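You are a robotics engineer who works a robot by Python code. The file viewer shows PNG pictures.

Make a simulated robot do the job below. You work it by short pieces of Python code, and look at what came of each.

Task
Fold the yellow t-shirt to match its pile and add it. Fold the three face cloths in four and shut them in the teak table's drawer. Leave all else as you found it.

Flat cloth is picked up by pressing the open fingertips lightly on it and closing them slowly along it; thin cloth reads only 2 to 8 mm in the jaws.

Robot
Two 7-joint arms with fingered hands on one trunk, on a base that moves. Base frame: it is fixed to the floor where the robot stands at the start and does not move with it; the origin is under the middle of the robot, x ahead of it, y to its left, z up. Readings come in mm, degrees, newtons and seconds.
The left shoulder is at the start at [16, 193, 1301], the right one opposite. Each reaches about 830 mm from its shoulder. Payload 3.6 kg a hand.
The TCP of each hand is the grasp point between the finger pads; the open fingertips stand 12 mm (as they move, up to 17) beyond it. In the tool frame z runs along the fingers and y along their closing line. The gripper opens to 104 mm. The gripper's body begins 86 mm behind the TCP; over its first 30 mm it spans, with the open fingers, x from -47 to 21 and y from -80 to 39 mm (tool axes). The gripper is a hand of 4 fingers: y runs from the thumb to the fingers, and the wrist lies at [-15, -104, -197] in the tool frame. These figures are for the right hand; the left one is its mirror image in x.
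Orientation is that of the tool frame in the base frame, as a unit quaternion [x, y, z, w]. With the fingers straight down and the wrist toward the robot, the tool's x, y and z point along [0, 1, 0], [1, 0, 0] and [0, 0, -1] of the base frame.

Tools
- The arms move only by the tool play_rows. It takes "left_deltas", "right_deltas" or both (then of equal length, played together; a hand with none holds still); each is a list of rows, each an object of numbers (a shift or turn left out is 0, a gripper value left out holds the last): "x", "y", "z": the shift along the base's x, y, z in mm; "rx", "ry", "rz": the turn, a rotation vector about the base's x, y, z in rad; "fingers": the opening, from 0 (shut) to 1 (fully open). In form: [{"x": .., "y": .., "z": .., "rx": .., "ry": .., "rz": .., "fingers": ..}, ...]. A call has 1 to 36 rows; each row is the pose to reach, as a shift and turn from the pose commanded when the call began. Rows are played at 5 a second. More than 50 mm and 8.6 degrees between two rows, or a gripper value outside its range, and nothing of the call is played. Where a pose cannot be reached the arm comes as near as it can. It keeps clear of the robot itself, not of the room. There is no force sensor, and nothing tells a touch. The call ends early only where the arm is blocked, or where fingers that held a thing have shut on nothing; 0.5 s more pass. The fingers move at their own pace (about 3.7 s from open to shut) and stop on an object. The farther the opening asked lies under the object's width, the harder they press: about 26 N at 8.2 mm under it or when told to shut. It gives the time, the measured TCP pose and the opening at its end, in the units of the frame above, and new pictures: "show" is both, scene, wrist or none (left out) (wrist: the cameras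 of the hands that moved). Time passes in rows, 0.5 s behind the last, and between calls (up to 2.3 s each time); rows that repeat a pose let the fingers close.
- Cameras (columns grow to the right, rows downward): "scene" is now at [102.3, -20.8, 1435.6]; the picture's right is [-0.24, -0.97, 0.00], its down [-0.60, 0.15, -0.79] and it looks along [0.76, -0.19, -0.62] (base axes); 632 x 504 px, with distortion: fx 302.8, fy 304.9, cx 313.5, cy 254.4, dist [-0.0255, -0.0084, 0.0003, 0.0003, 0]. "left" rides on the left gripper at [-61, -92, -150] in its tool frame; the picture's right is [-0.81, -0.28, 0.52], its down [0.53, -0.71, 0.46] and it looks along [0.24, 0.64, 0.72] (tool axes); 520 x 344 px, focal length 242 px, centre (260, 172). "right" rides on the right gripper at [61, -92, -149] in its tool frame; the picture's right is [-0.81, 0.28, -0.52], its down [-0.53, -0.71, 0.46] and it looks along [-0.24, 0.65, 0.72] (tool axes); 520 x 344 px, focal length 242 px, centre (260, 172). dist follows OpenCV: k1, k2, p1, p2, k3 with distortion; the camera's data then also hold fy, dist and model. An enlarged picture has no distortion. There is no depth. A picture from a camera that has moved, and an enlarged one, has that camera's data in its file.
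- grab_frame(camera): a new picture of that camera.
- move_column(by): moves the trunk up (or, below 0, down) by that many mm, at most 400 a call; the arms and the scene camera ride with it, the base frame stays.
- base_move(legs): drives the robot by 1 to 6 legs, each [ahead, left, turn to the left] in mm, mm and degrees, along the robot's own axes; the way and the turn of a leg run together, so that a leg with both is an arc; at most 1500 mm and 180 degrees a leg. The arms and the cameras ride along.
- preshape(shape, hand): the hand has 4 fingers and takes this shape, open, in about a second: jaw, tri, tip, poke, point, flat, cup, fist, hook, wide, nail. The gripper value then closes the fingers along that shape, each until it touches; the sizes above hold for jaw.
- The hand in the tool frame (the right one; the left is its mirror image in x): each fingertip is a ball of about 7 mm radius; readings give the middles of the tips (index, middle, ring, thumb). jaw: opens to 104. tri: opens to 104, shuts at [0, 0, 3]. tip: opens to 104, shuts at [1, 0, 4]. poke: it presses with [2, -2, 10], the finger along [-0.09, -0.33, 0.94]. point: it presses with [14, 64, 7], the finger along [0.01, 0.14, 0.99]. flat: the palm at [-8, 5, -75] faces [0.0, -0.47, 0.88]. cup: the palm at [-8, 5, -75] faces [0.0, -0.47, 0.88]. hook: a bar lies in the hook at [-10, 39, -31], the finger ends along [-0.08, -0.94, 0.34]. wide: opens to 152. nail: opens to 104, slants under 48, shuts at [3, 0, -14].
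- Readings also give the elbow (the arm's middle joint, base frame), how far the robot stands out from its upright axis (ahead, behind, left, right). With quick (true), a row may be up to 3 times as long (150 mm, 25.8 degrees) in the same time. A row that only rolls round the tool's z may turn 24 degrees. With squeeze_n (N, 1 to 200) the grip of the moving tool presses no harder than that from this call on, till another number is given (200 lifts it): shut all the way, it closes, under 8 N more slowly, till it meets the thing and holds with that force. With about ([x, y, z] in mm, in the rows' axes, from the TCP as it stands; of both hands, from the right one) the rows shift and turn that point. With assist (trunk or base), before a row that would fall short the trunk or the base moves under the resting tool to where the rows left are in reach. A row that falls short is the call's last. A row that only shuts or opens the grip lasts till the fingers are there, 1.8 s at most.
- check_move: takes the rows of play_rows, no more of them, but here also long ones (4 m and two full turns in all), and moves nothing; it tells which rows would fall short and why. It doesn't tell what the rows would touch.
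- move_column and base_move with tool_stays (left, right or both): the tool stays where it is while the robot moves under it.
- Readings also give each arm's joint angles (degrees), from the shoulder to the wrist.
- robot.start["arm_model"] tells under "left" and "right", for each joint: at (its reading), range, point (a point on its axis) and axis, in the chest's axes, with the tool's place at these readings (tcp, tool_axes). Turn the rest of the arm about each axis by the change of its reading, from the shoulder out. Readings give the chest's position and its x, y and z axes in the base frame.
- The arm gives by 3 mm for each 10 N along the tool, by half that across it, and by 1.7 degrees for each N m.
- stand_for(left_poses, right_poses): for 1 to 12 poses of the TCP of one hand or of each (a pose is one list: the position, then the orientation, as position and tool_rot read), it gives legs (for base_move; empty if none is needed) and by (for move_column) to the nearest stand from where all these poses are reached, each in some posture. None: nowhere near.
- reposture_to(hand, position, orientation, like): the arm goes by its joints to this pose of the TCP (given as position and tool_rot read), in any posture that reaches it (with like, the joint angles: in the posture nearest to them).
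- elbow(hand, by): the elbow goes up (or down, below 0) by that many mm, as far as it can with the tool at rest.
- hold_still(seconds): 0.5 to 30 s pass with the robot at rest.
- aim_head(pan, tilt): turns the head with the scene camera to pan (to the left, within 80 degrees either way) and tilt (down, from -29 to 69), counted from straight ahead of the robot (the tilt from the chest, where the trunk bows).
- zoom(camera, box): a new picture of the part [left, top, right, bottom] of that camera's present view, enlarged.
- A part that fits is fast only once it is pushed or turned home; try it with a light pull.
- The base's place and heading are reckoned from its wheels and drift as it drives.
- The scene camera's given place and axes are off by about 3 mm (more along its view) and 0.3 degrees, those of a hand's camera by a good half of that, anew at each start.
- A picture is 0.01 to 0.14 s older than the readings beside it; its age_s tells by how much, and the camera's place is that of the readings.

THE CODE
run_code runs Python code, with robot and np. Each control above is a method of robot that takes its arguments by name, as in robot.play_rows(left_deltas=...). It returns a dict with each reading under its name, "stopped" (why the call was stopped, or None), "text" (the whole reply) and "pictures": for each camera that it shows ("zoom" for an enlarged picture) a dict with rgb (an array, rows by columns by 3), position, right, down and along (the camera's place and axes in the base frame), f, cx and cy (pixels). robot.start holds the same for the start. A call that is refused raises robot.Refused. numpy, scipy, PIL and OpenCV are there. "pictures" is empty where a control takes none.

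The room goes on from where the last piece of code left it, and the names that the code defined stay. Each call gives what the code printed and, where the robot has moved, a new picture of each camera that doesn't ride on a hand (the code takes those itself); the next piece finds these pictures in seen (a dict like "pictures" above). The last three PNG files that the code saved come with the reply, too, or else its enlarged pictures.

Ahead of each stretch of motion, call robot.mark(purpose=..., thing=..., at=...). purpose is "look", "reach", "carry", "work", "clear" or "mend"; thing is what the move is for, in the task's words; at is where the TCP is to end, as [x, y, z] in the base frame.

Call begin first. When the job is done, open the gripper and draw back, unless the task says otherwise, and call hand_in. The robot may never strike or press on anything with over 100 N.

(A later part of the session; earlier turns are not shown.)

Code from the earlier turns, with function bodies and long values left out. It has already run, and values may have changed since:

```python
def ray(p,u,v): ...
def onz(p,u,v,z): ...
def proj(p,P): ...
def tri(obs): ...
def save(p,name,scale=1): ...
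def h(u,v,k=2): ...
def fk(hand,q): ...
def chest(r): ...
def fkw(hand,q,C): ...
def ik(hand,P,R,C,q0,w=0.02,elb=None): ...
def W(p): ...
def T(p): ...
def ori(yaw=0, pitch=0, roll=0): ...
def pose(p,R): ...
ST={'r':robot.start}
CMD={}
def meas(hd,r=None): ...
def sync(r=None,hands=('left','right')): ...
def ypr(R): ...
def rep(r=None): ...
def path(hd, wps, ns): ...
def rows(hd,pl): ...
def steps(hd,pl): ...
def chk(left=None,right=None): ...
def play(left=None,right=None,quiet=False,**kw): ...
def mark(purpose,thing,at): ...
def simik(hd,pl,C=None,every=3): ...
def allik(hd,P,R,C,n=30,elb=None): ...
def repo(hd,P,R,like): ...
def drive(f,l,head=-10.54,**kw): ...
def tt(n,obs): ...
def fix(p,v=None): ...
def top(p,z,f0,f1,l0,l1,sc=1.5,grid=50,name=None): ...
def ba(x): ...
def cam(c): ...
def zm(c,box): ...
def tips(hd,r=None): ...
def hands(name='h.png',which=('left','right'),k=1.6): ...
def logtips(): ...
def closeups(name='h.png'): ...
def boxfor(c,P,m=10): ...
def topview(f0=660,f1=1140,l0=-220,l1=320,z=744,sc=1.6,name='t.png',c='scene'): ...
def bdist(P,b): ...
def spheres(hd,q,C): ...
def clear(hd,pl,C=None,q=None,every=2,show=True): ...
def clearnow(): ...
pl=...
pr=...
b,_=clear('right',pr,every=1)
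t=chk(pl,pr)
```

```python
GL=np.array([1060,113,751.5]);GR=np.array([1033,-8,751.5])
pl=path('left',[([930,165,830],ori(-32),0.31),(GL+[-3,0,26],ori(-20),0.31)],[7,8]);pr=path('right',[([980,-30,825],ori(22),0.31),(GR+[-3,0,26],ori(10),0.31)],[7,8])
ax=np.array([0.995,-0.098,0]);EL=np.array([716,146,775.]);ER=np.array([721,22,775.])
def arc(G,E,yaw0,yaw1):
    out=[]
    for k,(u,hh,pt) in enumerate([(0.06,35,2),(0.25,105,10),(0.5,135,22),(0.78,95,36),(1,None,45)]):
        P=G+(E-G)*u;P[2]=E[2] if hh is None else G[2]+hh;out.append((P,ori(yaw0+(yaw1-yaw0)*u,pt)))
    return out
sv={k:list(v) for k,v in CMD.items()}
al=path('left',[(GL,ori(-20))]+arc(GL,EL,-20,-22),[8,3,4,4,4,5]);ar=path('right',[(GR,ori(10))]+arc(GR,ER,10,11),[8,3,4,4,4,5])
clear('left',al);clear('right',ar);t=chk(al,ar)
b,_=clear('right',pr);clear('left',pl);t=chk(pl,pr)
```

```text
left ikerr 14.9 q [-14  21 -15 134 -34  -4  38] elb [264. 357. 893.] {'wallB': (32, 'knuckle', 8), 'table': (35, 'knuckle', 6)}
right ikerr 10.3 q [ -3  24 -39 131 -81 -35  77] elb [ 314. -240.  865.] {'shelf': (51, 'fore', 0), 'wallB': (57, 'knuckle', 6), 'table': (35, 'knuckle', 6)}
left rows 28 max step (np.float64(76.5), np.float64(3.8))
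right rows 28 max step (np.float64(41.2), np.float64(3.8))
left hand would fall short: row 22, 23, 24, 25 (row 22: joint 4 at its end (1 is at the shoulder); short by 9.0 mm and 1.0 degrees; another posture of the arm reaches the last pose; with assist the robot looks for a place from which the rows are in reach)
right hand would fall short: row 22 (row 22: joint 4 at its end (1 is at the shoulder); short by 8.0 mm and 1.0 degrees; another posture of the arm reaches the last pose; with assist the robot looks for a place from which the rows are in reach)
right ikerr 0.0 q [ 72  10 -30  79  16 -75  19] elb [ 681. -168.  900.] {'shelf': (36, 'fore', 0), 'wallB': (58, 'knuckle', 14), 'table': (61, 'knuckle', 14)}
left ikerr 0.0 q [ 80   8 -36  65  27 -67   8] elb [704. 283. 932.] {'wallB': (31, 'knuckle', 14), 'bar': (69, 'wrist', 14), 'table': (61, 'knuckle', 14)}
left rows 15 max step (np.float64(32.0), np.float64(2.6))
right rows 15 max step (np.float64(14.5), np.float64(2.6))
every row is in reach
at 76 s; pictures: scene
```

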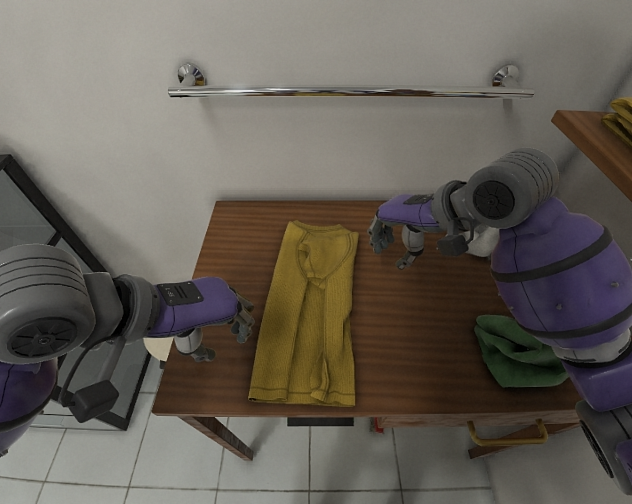

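```python
pl=path('left',[([930,165,830],ori(-32),0.31),(GL+[-3,0,26],ori(-20),0.31),(GL+[0,0,0.5],)],[7,7,4]);pr=path('right',[([980,-30,825],ori(22),0.31),(GR+[-3,0,26],ori(10),0.31),(GR+[0,0,0.5],)],[7,7,4])
mark('reach','yellow t-shirt',GL);play(pl,pr);print(tips('left'),tips('right'));_=closeups();q=topview()
```

```text
t 79.7 stopped None base [380.6  60.6] -9.8 chest [ 439.6   61.2 1129.9] out [740.0, 270.0, 290.0, 310.0]
  left [1059.1  112.2  755.4] err [-0.9 -0.8  3.4] ypr [-19.7   0.1  -0.3] w 31.2 elb [702.  278.1 928. ] q [ 80   7 -36  61  26 -63   8]
  right [1032.7   -8.1  754.6] err [-0.3 -0.1  2.6] ypr [10.1  0.  -0.2] w 33.1 elb [ 681.6 -175.3  902. ] q [ 73  12 -35  76  18 -70  22]
[[1078.3   98.7  751.3]
 [1083.6  115.   751.5]
 [1089.9  131.7  754.6]
 [1037.1  121.5  752.1]] [[1054.1    2.   751.2]
 [1055.9  -15.   751.3]
 [1060.5  -30.9  754. ]
 [1009.2  -12.3  750.9]]
at 80 s; pictures: scene, h.png, t.png
```

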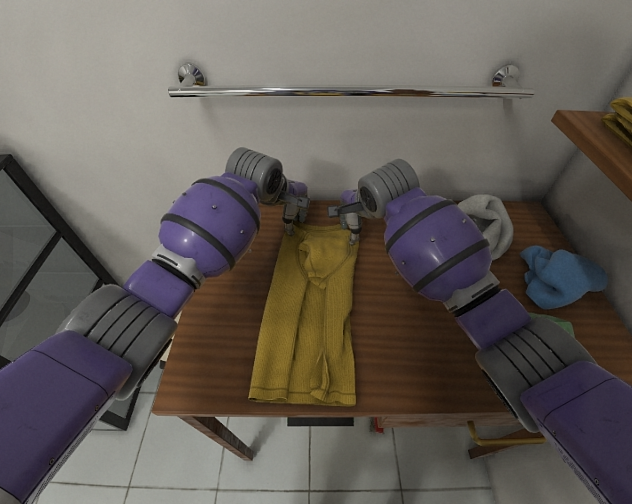

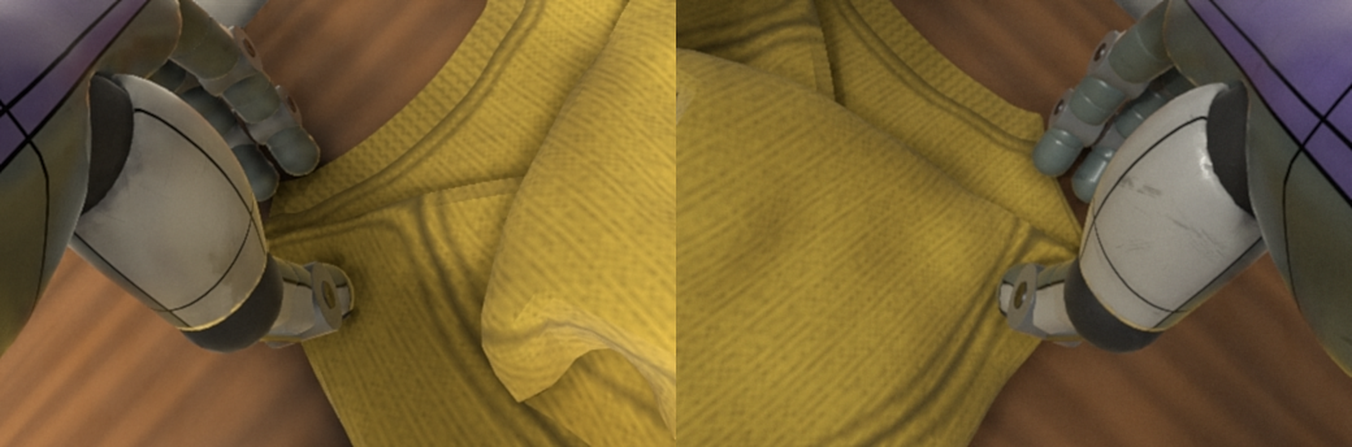

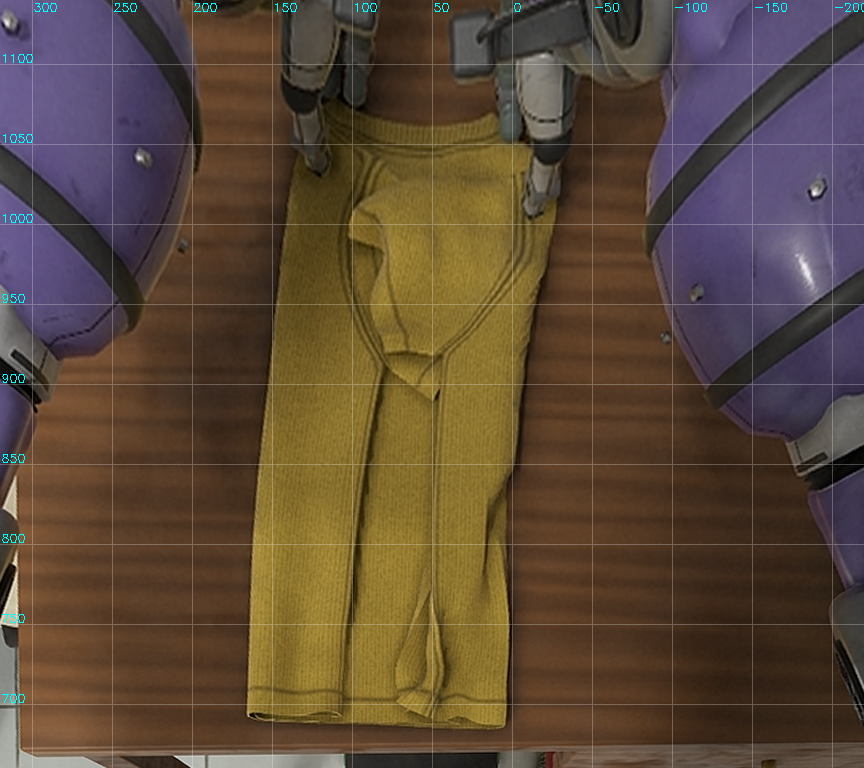

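```python
GL2=GL-ori(-20)[:,1]*9;GR2=GR-ori(10)[:,1]*9
pl=path('left',[(GL+[0,0,0.5],ori(-20,-3)),(GL2+[0,0,0.5],None,0.0),(None,None,0.0)],[1,8,2]);pr=path('right',[(GR,ori(10,-3)),(GR2,None,0.0),(None,None,0.0)],[1,8,2])
mark('reach','yellow t-shirt',GL2);play(pl,pr);_=closeups('c.png')
pl=path('left',[(GL2+[-14,1.5,35],ori(-20,0)),(GL2+[-80,8,108],ori(-21,8)),(GL2+[-165,16,140],ori(-21,18))],[4,5,5]);pr=path('right',[(GR2+[-13,1.5,32],ori(10,0)),(GR2+[-72,7,97],ori(10,8)),(GR2+[-150,15,124],ori(10,18))],[4,5,5])
t=chk(pl,pr);clear('right',pr)
if 'every row' in t and min(ST['r']['left_gripper_width'],ST['r']['right_gripper_width'])>1:
    mark('work','yellow t-shirt',pl[-1][0]);play(pl,pr);hs=hands()
```

```text
t 82.9 stopped None base [380.5  60.6] -9.8 chest [ 439.9   61.  1129.8] out [720.0, 270.0, 290.0, 310.0]
  left [1050.8  114.6  753.9] err [-0.8 -1.4  1.9] ypr [-19.7  -2.8  -0.2] w 2.3 elb [703.9 278.5 930. ] q [ 80   7 -36  61  27 -66   8]
  right [1024.1   -9.7  753.1] err [-0.1 -0.2  1.6] ypr [10.1 -2.3 -0.1] w 6.5 elb [ 681.7 -176.3  903. ] q [ 73  12 -35  76  19 -73  22]
left rows 14 max step (np.float64(22.4), np.float64(2.0))
right rows 14 max step (np.float64(20.0), np.float64(2.0))
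every row is in reach
right ikerr 0.0 q [ 54  22 -36 134   2 -90  36] elb [ 595. -231.  855.] {'wallB': (63, 'knuckle', 0), 'table': (39, 'knuckle', 0)}
t 86.2 stopped None base [380.6  60.6] -9.8 chest [ 440.4   61.2 1130.1] out [550.0, 270.0, 380.0, 370.0]
  left [885.9 132.4 891.5] err [-0.6  0.3  0. ] ypr [-20.9  18.   -0.1] w 1.5 elb [594.2 376.  867. ] q [ 56  25 -29 132  20 -84  24]
  right [873.8   5.4 875.3] err [-0.4 -0.  -0.2] ypr [ 9.9 18.3 -0.1] w 5.3 elb [ 594.5 -232.2  855. ] q [ 54  22 -37 134   2 -90  36]
at 86 s; pictures: scene, c.png, h.png
```

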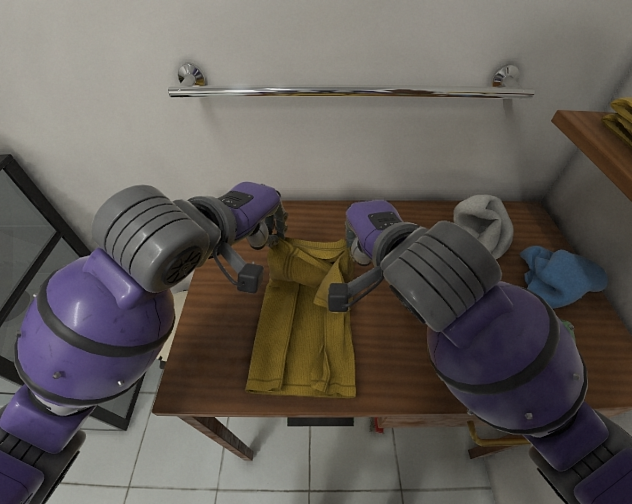

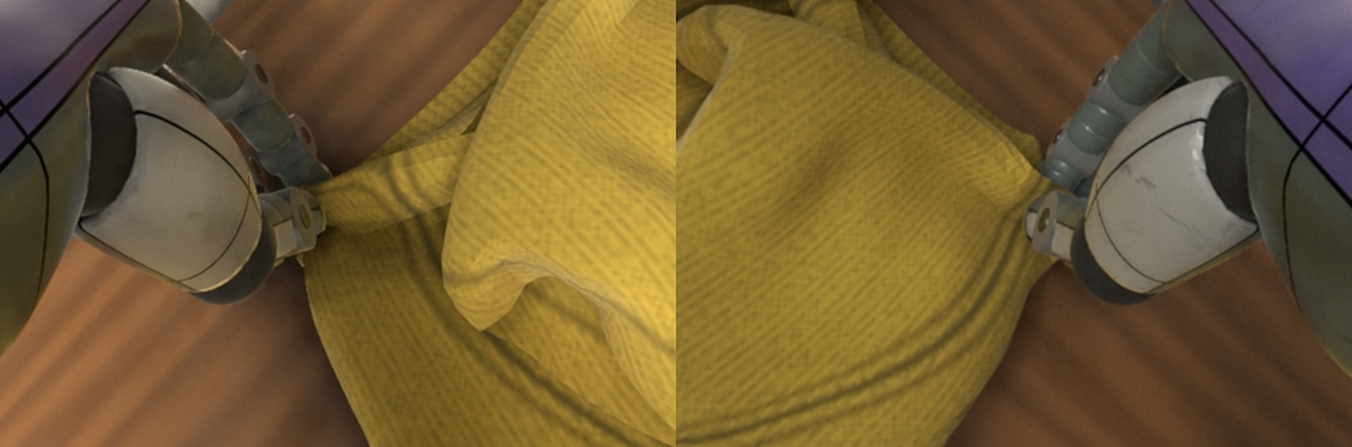

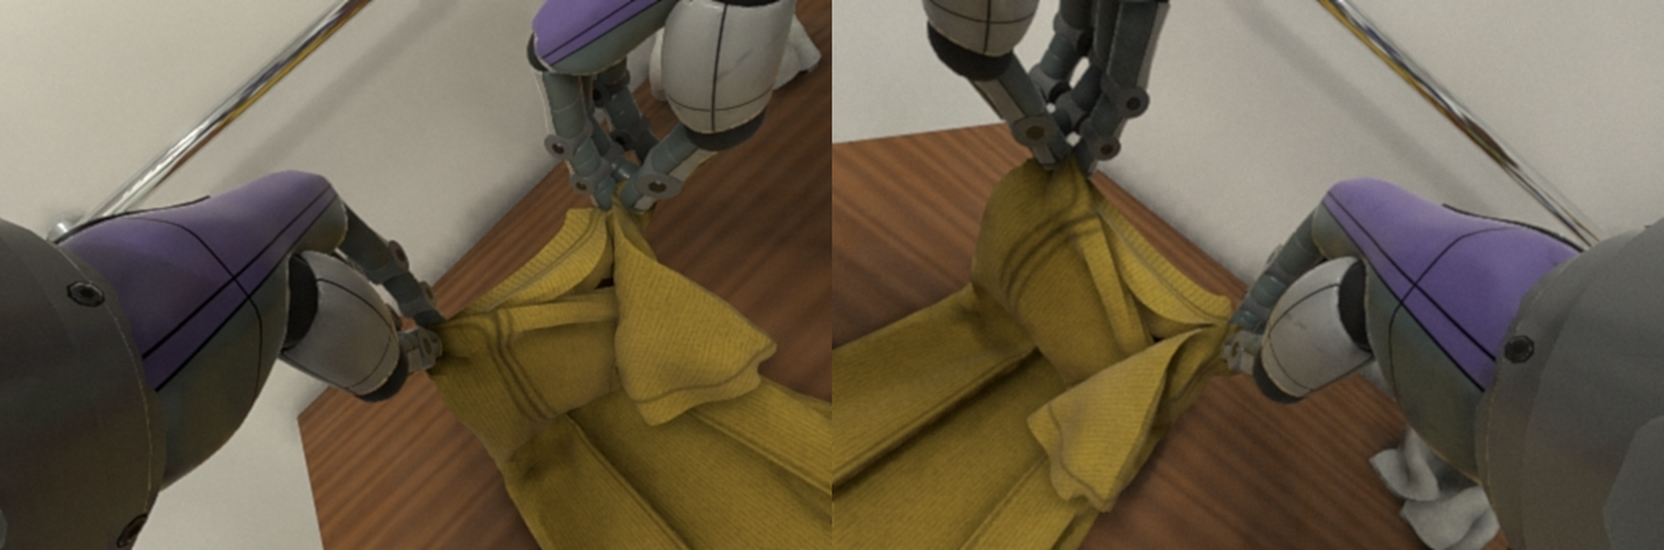

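```python
mark('work','yellow t-shirt',CMD['left'][0])
r=robot.move_column(by=90,tool_stays='both');ST['r']=r;rep();print(r['chest axes']);sync(r)
q=topview();hs=hands();save(zm('scene',[230,200,400,450]),'s.png',2)
```

```text
t 88.3 stopped None base [380.5  60.6] -9.8 chest [ 420.8   61.  1218.7] out [550.0, 260.0, 390.0, 380.0]
  left [885.4 131.8 890.7] err [-1.1 -0.3 -0.8] ypr [-21.   17.8  -0.2] w 1.5 elb [539.8 384.2 945. ] q [ 41  27 -33 120  14 -65  24]
  right [874.    5.8 874.4] err [-0.1  0.3 -1.1] ypr [10.  18.1 -0.2] w 5.3 elb [ 543.5 -247.8  938. ] q [ 40  26 -41 122  -4 -72  42]
[[0.898, -0.1555, -0.4116], [0.1706, 0.9853, 0.0], [0.4055, -0.0702, 0.9114]]
at 89 s; pictures: scene, t.png, h.png, s.png
```

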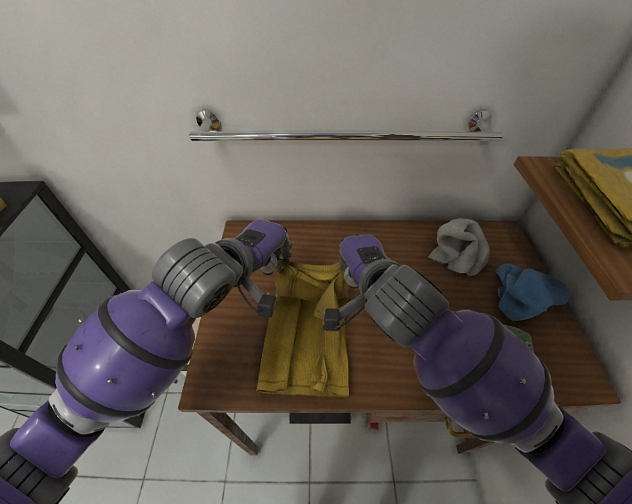

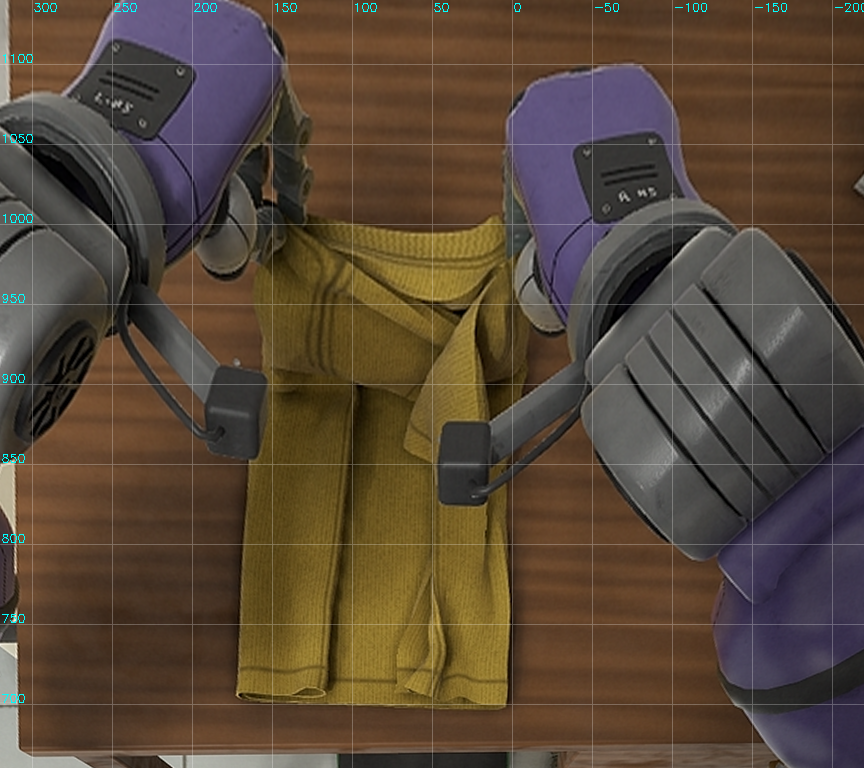

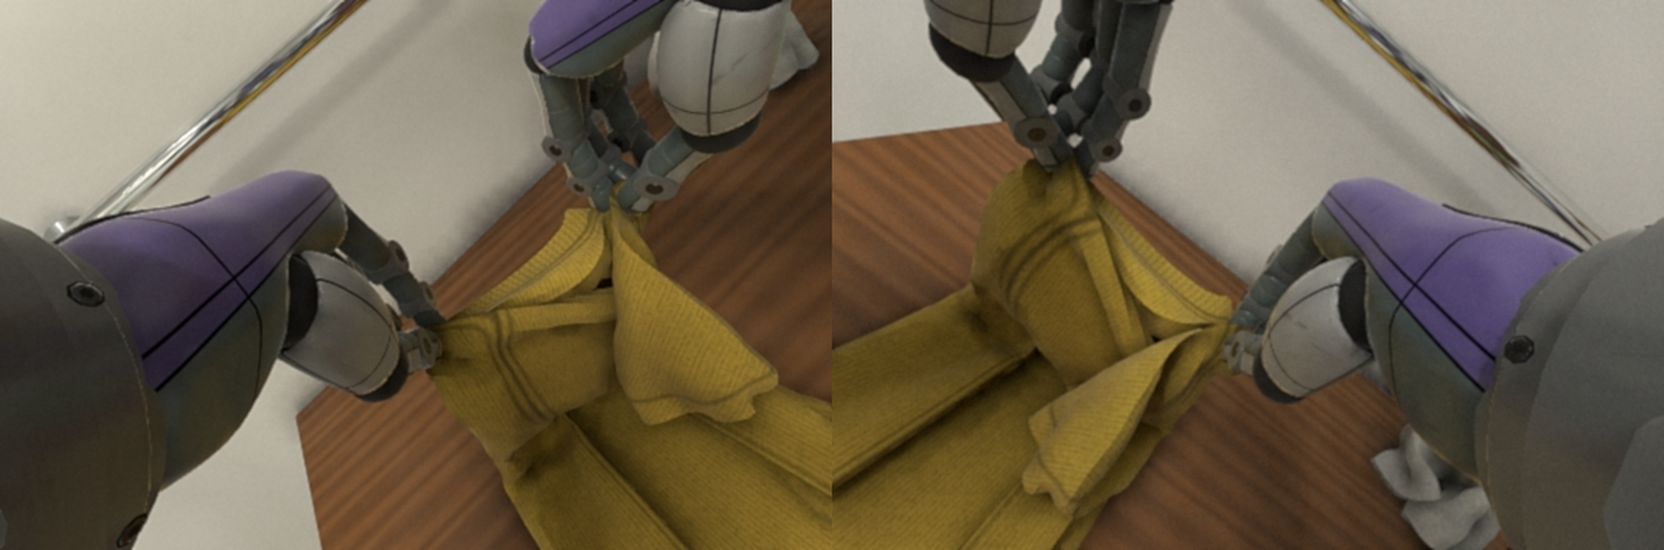

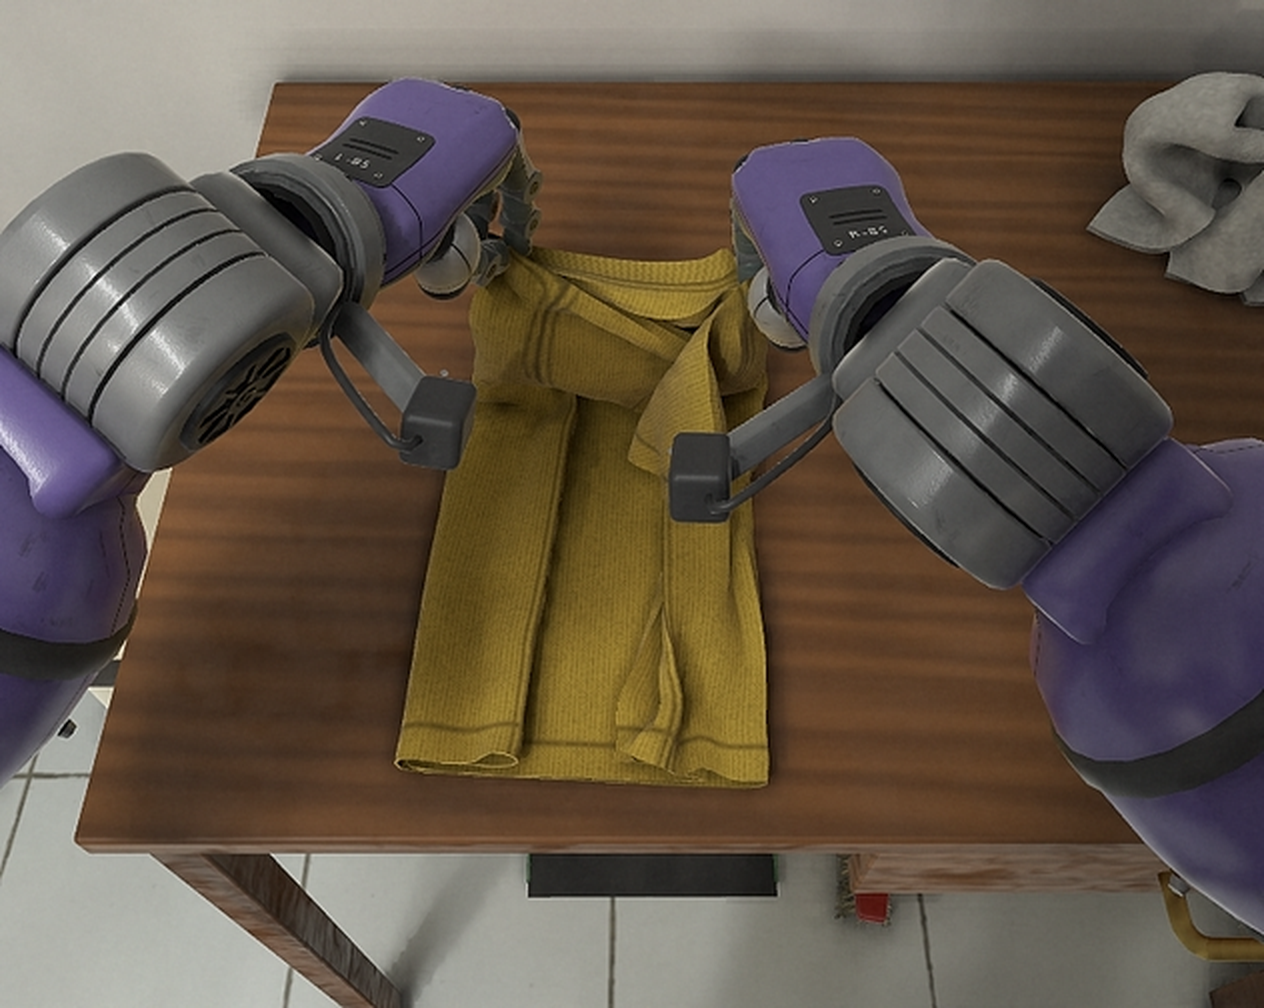

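```python
EL=np.array([728,149,776.]);ER=np.array([736,23,774.])
pl=path('left',[([810,139,868],ori(-23,26)),([755,146,822],ori(-22,34)),(EL,ori(-20,42))],[5,5,6]);pr=path('right',[([808,11,856],ori(8,26)),([760,17,816],ori(8,34)),(ER,ori(9,42))],[5,5,6])
t=chk(pl,pr);clear('right',pr);clear('left',pl);simik('left',pl);simik('right',pr)
```

```text
left rows 16 max step (np.float64(17.1), np.float64(1.7))
right rows 16 max step (np.float64(14.9), np.float64(1.6))
every row is in reach
right ikerr 0.0 q [  8  28 -52 112 -81 -48  94] elb [ 381. -259.  931.] {'table': (63, 'hand', 15)}
left ikerr 0.0 q [-12  14 -14 115 -24   3  26] elb [277. 321. 949.] {'table': (65, 'hand', 15)}
0 [ 37.  29. -33. 124.  12. -62.  25.] 0.0 elb [520.1 391.4 941.6]
3 [ 24.  32. -31. 130.   4. -53.  27.] 0.0 elb [459.1 408.8 939.1]
6 [ 10.  33. -28. 132.  -7. -40.  30.] 0.0 elb [394.5 410.3 942.3]
9 [ -2.  28. -24. 128. -17. -24.  31.] 0.0 elb [335.2 390.  947.2]
12 [ -9.  21. -19. 122. -23. -10.  30.] 0.0 elb [296.8 356.5 949.6]
15 [-12.  14. -14. 115. -26.   3.  28.] 0.0 elb [276.9 320.4 949.3]
0 [ 37.  26. -42. 124.  -8. -71.  44.] 0.0 elb [ 527.8 -250.8  933.9]
3 [ 28.  27. -44. 129. -22. -67.  49.] 0.0 elb [ 480.2 -256.1  925.6]
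6 [ 19.  28. -47. 129. -37. -59.  57.] 0.0 elb [ 434.2 -260.1  924.9]
9 [ 11.  28. -48. 124. -54. -52.  68.] 0.0 elb [ 397.5 -259.8  928. ]
12 [  8.  28. -49. 119. -68. -47.  80.] 0.0 elb [ 379.7 -258.   930.6]
15 [  7.  27. -51. 112. -82. -47.  94.] 0.0 elb [ 376.5 -255.9  930.4]
at 89 s; pictures: scene
```

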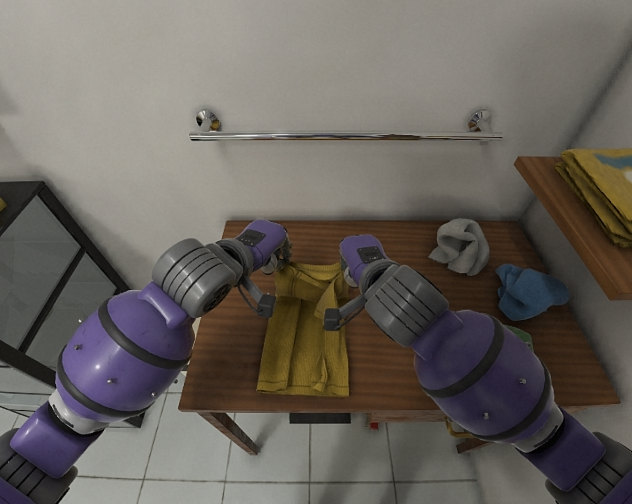

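```python
pl=path('left',[([810,139,868],ori(-21,24)),([755,146,822],ori(-18,30)),(EL,ori(-15,37))],[5,5,6]);pr=path('right',[([808,11,856],ori(8,26)),([760,17,816],ori(8,34)),(ER,ori(9,42))],[5,5,6])
t=chk(pl,pr);simik('left',pl,every=20)
if 'every row' in t:
    mark('work','yellow t-shirt',EL);play(pl,pr);hs=hands();q=topview(f0=640,f1=960,l0=-80,l1=240,z=750,sc=2.6)
```

```text
left rows 16 max step (np.float64(17.1), np.float64(1.3))
right rows 16 max step (np.float64(14.9), np.float64(1.6))
every row is in reach
0 [ 37.  29. -33. 124.  11. -63.  25.] 0.0 elb [521.3 389.9 941.2]
15 [-13.  12. -16. 119. -36.  -8.  36.] 0.0 elb [273.9 309.3 948.6]
t 92.5 stopped None base [380.6  60.6] -9.8 chest [ 420.3   61.  1220.3] out [380.0, 260.0, 310.0, 380.0]
  left [728.2 148.7 777. ] err [ 0.2 -0.3  1. ] ypr [-14.7  37.1  -0.1] w 0.4 elb [274.2 308.4 950. ] q [-13  12 -16 119 -36  -8  37]
  right [736.6  22.4 774.8] err [ 0.6 -0.6  0.8] ypr [ 9.1 42.  -0.2] w 5.3 elb [ 368.9 -249.7  931. ] q [  6  26 -49 111 -83 -45  94]
at 93 s; pictures: scene, h.png, t.png
```

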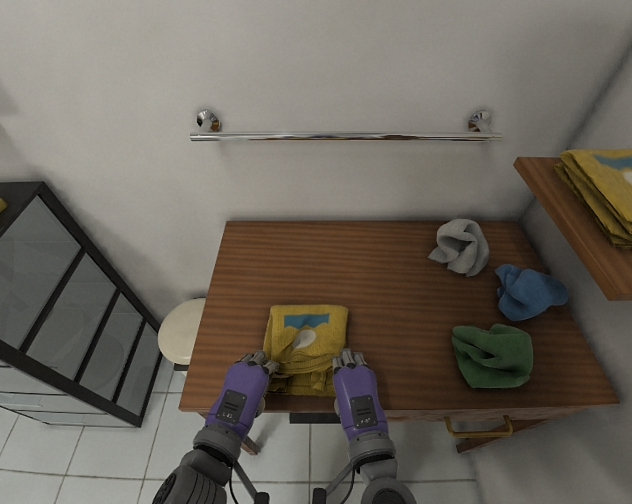

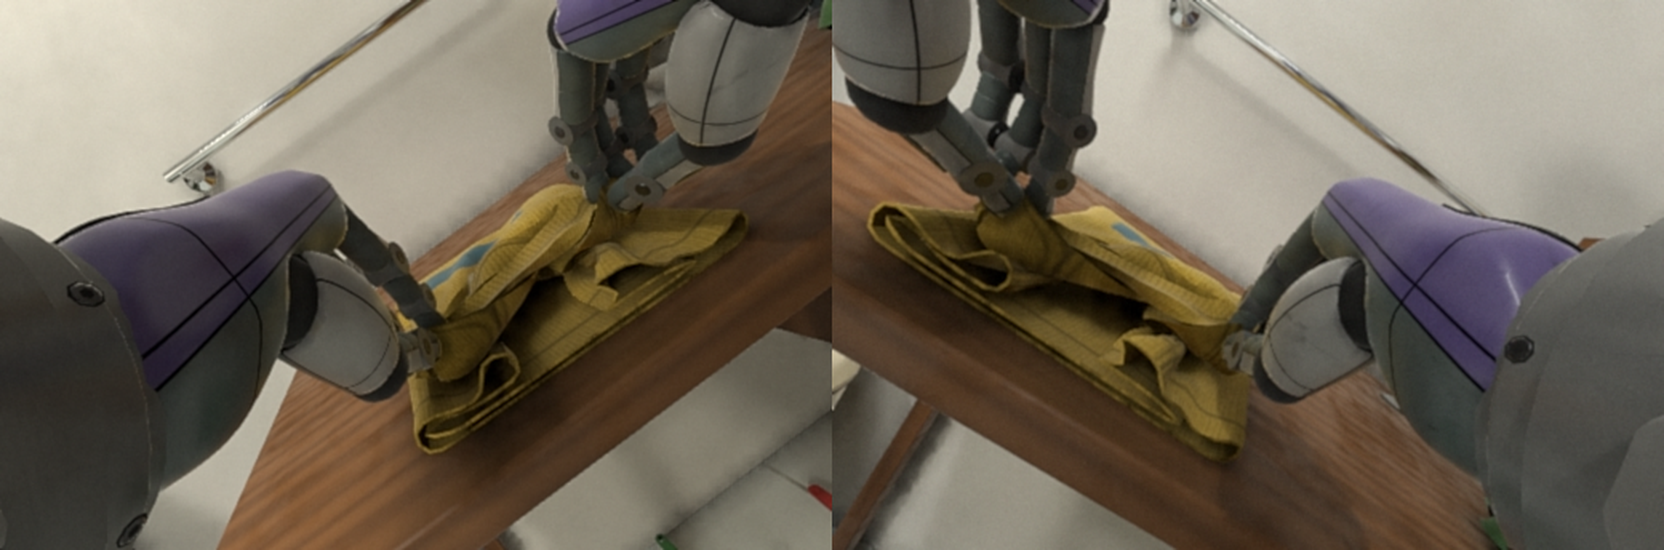

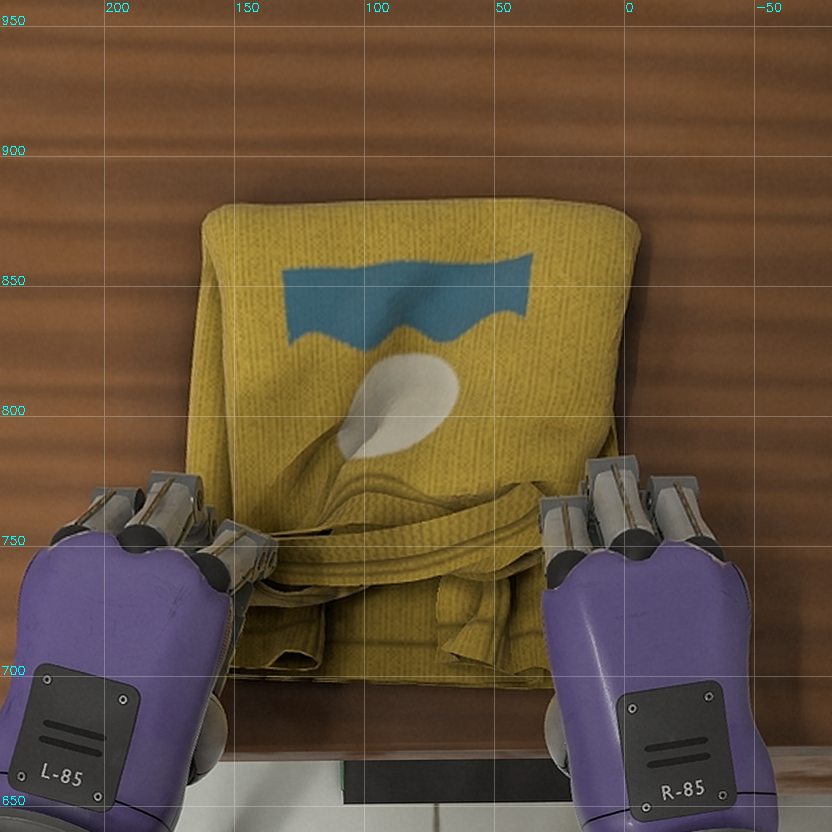

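```python
pl=path('left',[(EL+[7,4,0],),(EL+[-3,6,5],ori(-15,20),0.24),(EL+[-6,6,6],ori(-15,5),0.27)],[3,5,4]);pr=path('right',[(ER+[7,-1,0],),(ER+[-3,-2,6],ori(9,23),0.24),(ER+[-6,-2,7],ori(9,5),0.27)],[3,5,4])
t=chk(pl,pr);clear('left',pl);clear('right',pr)
if 'every row' in t:
    mark('clear','yellow t-shirt',pl[-1][0]);play(pl,pr);hs=hands();q=topview(f0=640,f1=960,l0=-80,l1=240,z=755,sc=2.6)
```

```text
left rows 12 max step (np.float64(3.9), np.float64(3.8))
right rows 12 max step (np.float64(3.6), np.float64(4.5))
every row is in reach
left ikerr 0.0 q [  8  25 -29 131  -4 -65  25] elb [379. 373. 928.] {'table': (68, 'knuckle', 11)}
right ikerr 0.0 q [ 22  26 -49 127 -15 -76  48] elb [ 453. -250.  922.] {'table': (60, 'hand', 2)}
t 98.2 stopped None base [380.6  60.6] -9.8 chest [ 420.3   61.1 1220.2] out [410.0, 260.0, 400.0, 370.0]
  left [722.6 155.4 782.6] err [0.6 0.4 0.6] ypr [-15.1   5.3  -0.1] w 27.0 elb [390.4 389.  933. ] q [ 10  29 -32 131  -4 -65  29]
  right [729.6  20.9 781.9] err [-0.4 -0.1  0.9] ypr [ 9.   5.  -0.1] w 27.0 elb [ 436.9 -238.1  917. ] q [ 19  24 -46 127 -16 -75  44]
at 98 s; pictures: scene, h.png, t.png
```

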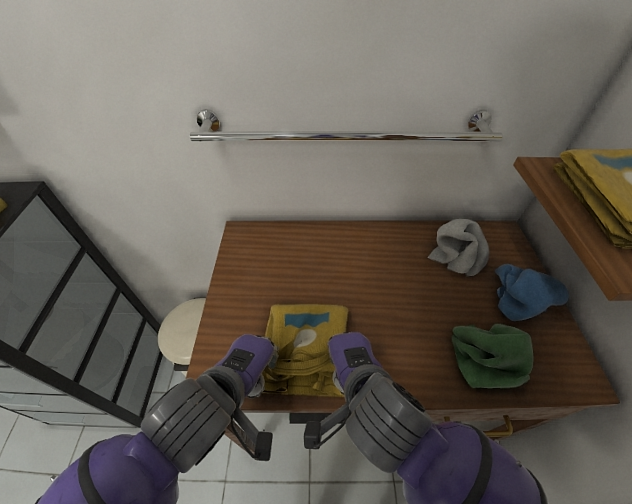

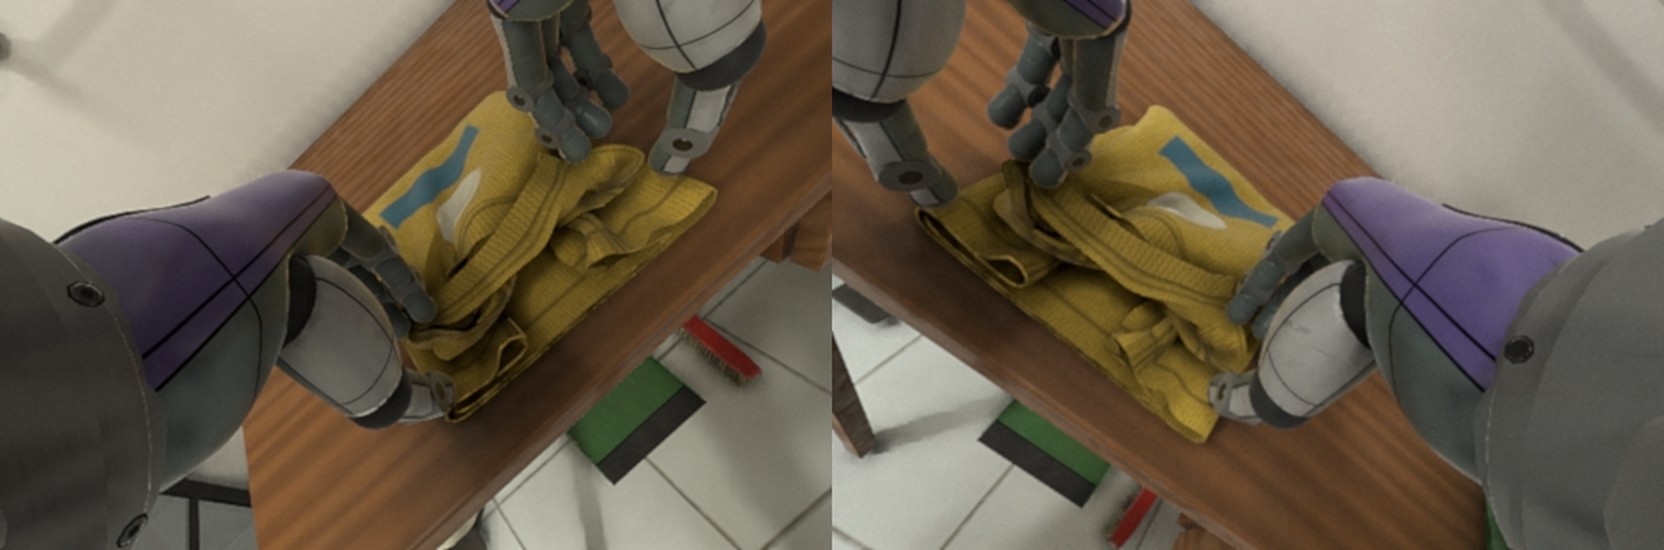

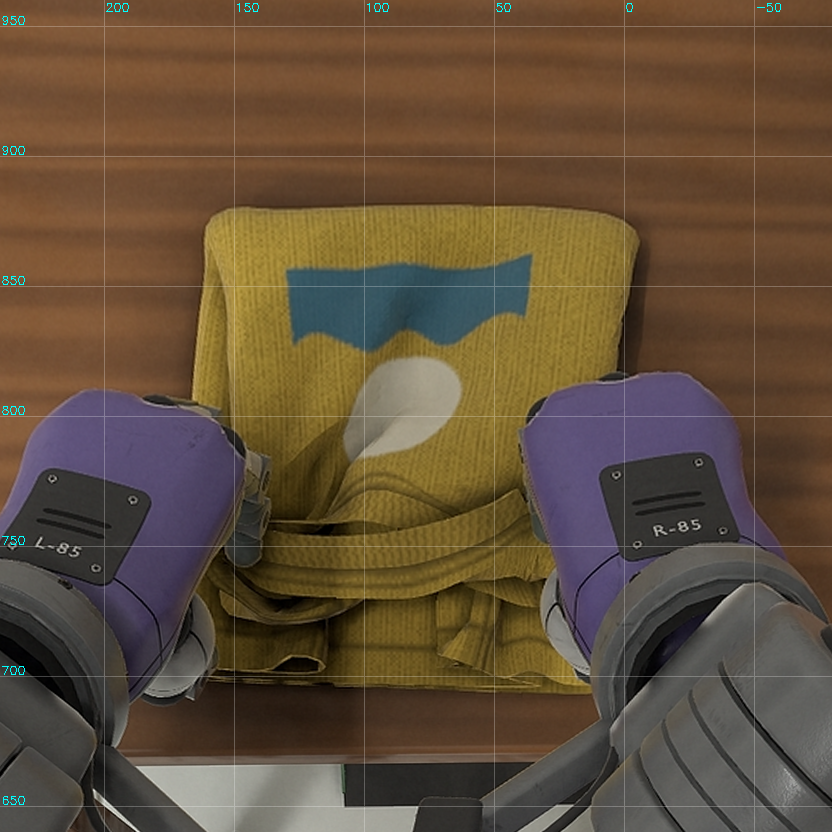

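```python
B1=zm('left',[240,70,400,230]);B2=zm('right',[100,80,280,230]);B3=zm('scene',[262,325,348,400])
save(B1,'a.png',2);save(B2,'b.png',2);save(B3,'c.png',1.5)
```

```text
at 98 s; pictures: a.png, b.png, c.png
```

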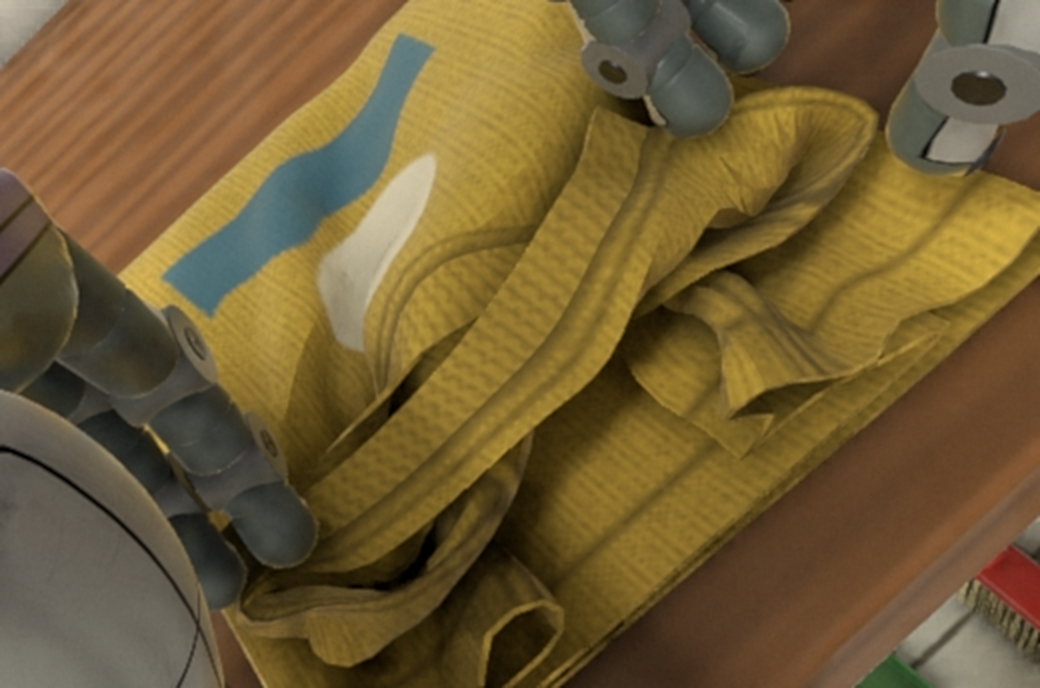

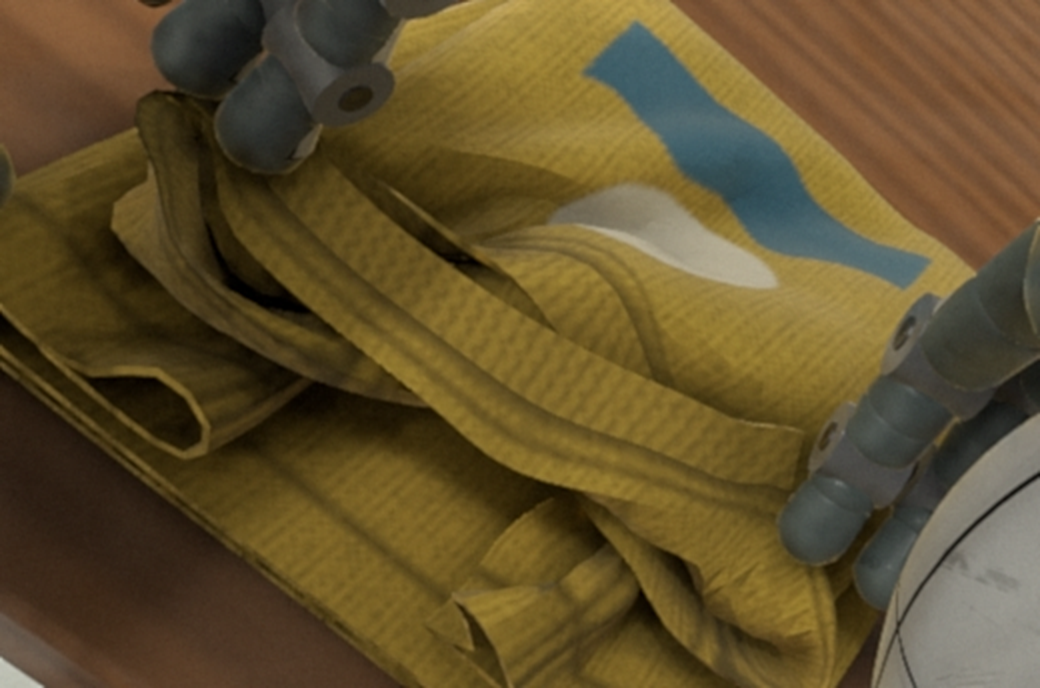

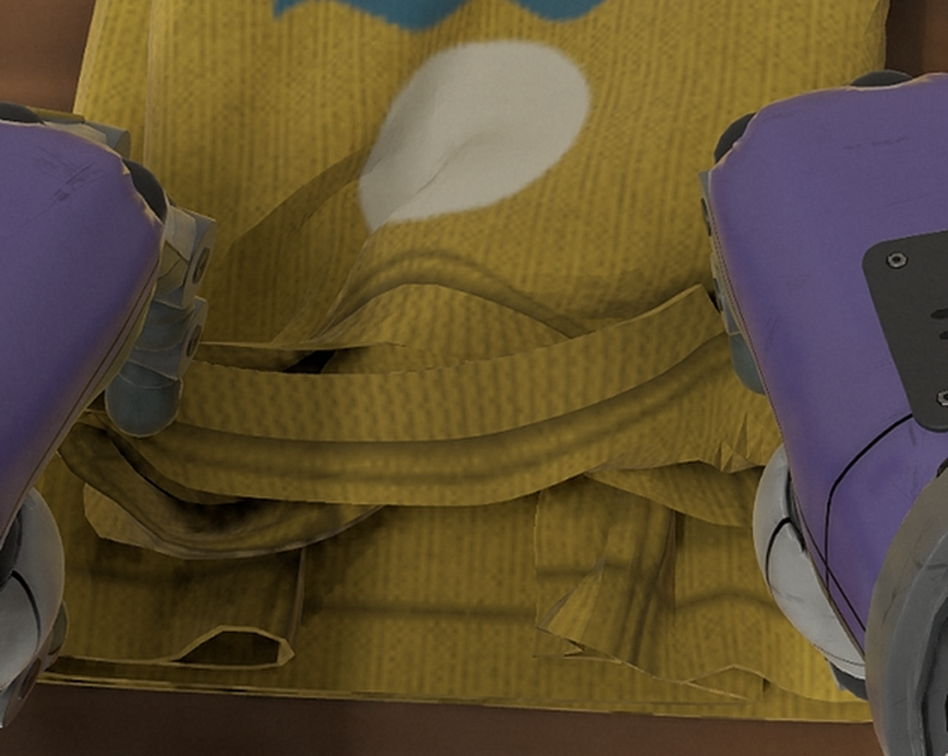

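```python
tt('neck tip R',[(B1,*h(596,107)),(B2,*h(802,430)),(B3,701/1.5,286/1.5)])
tt('blue near L',[(B1,*h(212,316)),(B2,*h(584,73))]);tt('blue far L',[(B1,*h(163,277)),(B2,*h(636,21))]);tt('blue far R',[(B1,*h(400,35)),(B2,*h(931,260))]);tt('blue near R',[(B1,*h(436,48)),(B2,*h(906,289))])
tt('white tip',[(B1,*h(364,352)),(B3,371/1.5,232/1.5)])
tt('hem tube L',[(B1,*h(560,610)),(B3,290/1.5,652/1.5)])
tt('hem R tip',[(B1,*h(745,457)),(B2,*h(427,627)),(B3,533/1.5,656/1.5)])
tt('left flap corner',[(B1,*h(345,667)),(B2,*h(112,215)),(B3,88/1.5,530/1.5)])
print(tips('left'),tips('right'))
```

```text
neck tip R [757.8  42.9 788.2] [0.7 1.2 1. ]
blue near L [814.4 123.7 775.4] [0.8 0.8]
blue far L [839.  126.1 777.8] [0.8 0.8]
blue far R [843.1  38.5 778.2] [0.8 0.8]
blue near R [820.   40.7 782.9] [0.6 0.6]
white tip [776.4 104.4 767.5] [0.5 0.5]
hem tube L [702.3 114.8 759.1] [0.1 0.1]
hem R tip [704.2  72.1 751.8] [0.  0.2 0.2]
left flap corner [722.5 151.6 761.6] [0.8 0.4 1.1]
[[741.3 143.8 780.2]
 [746.3 160.8 780.6]
 [750.3 177.2 783.5]
 [703.4 161.5 777.2]] [[749.9  30.7 779.3]
 [752.1  13.3 779.9]
 [755.3  -3.  782.2]
 [709.9  17.6 777.2]]
at 98 s; pictures: none, as the robot has not moved
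```

```python
def tcp_for(hd,tipb,R,y=33,x=6,z=4):
    v=np.array([x if hd=='right' else -x,y,z]);return np.array(tipb,float)+[0,0,7]-R@v
RL=ori(-28,-15);RR=ori(28,-15)
pl=path('left',[(tcp_for('left',[752,140,797],RL),ori(-22,-6),0.45),(tcp_for('left',[778,128,793],RL),RL,0.5),(tcp_for('left',[783,128,767],RL),),(tcp_for('left',[742,129,764],RL),),(tcp_for('left',[700,132,757],RL),),(tcp_for('left',[686,133,757],RL),),(tcp_for('left',[684,150,805],RL),ori(-32,-8))],[3,4,3,5,5,2,4])
pr=path('right',[(tcp_for('right',[755,33,802],RR),ori(20,-6),0.45),(tcp_for('right',[782,40,798],RR),RR,0.5),(tcp_for('right',[786,40,772],RR),),(tcp_for('right',[745,40,768],RR),),(tcp_for('right',[700,41,758],RR),),(tcp_for('right',[686,41,757],RR),),(tcp_for('right',[684,20,805],RR),ori(32,-8))],[3,4,3,5,5,2,4])
t=chk(pl,pr);clear('left',pl);clear('right',pr)
if 'every row' in t:
    mark('work','yellow t-shirt',pl[-1][0]);play(pl,pr);hs=hands();q=topview(f0=640,f1=960,l0=-80,l1=240,z=760,sc=2.6)
```

```text
left rows 26 max step (np.float64(19.8), np.float64(4.3))
right rows 26 max step (np.float64(20.6), np.float64(5.2))
every row is in reach
left ikerr 5.4 q [ 18  40 -35 142  19 -82  21] elb [433. 442. 962.] {'table': (48, 'knuckle', 20)}
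right ikerr 0.0 q [ 24  34 -44 142  12 -88  27] elb [ 462. -287.  941.] {'table': (49, 'knuckle', 20)}
t 103.7 stopped None base [380.5  60.6] -9.8 chest [ 420.2   61.  1220.4] out [360.0, 260.0, 450.0, 420.0]
  left [659.8 170.4 824.9] err [0.2 0.6 0.5] ypr [-32.1  -7.8   0.3] w 50.9 elb [419.9 433.1 956. ] q [ 16  38 -32 143  18 -83  18]
  right [659.3  -0.3 825.2] err [-0.3 -0.5  0.8] ypr [32.  -8.1  0. ] w 51.3 elb [ 461.4 -287.5  941. ] q [ 24  34 -44 142  12 -88  27]
at 104 s; pictures: scene, h.png, t.png
```

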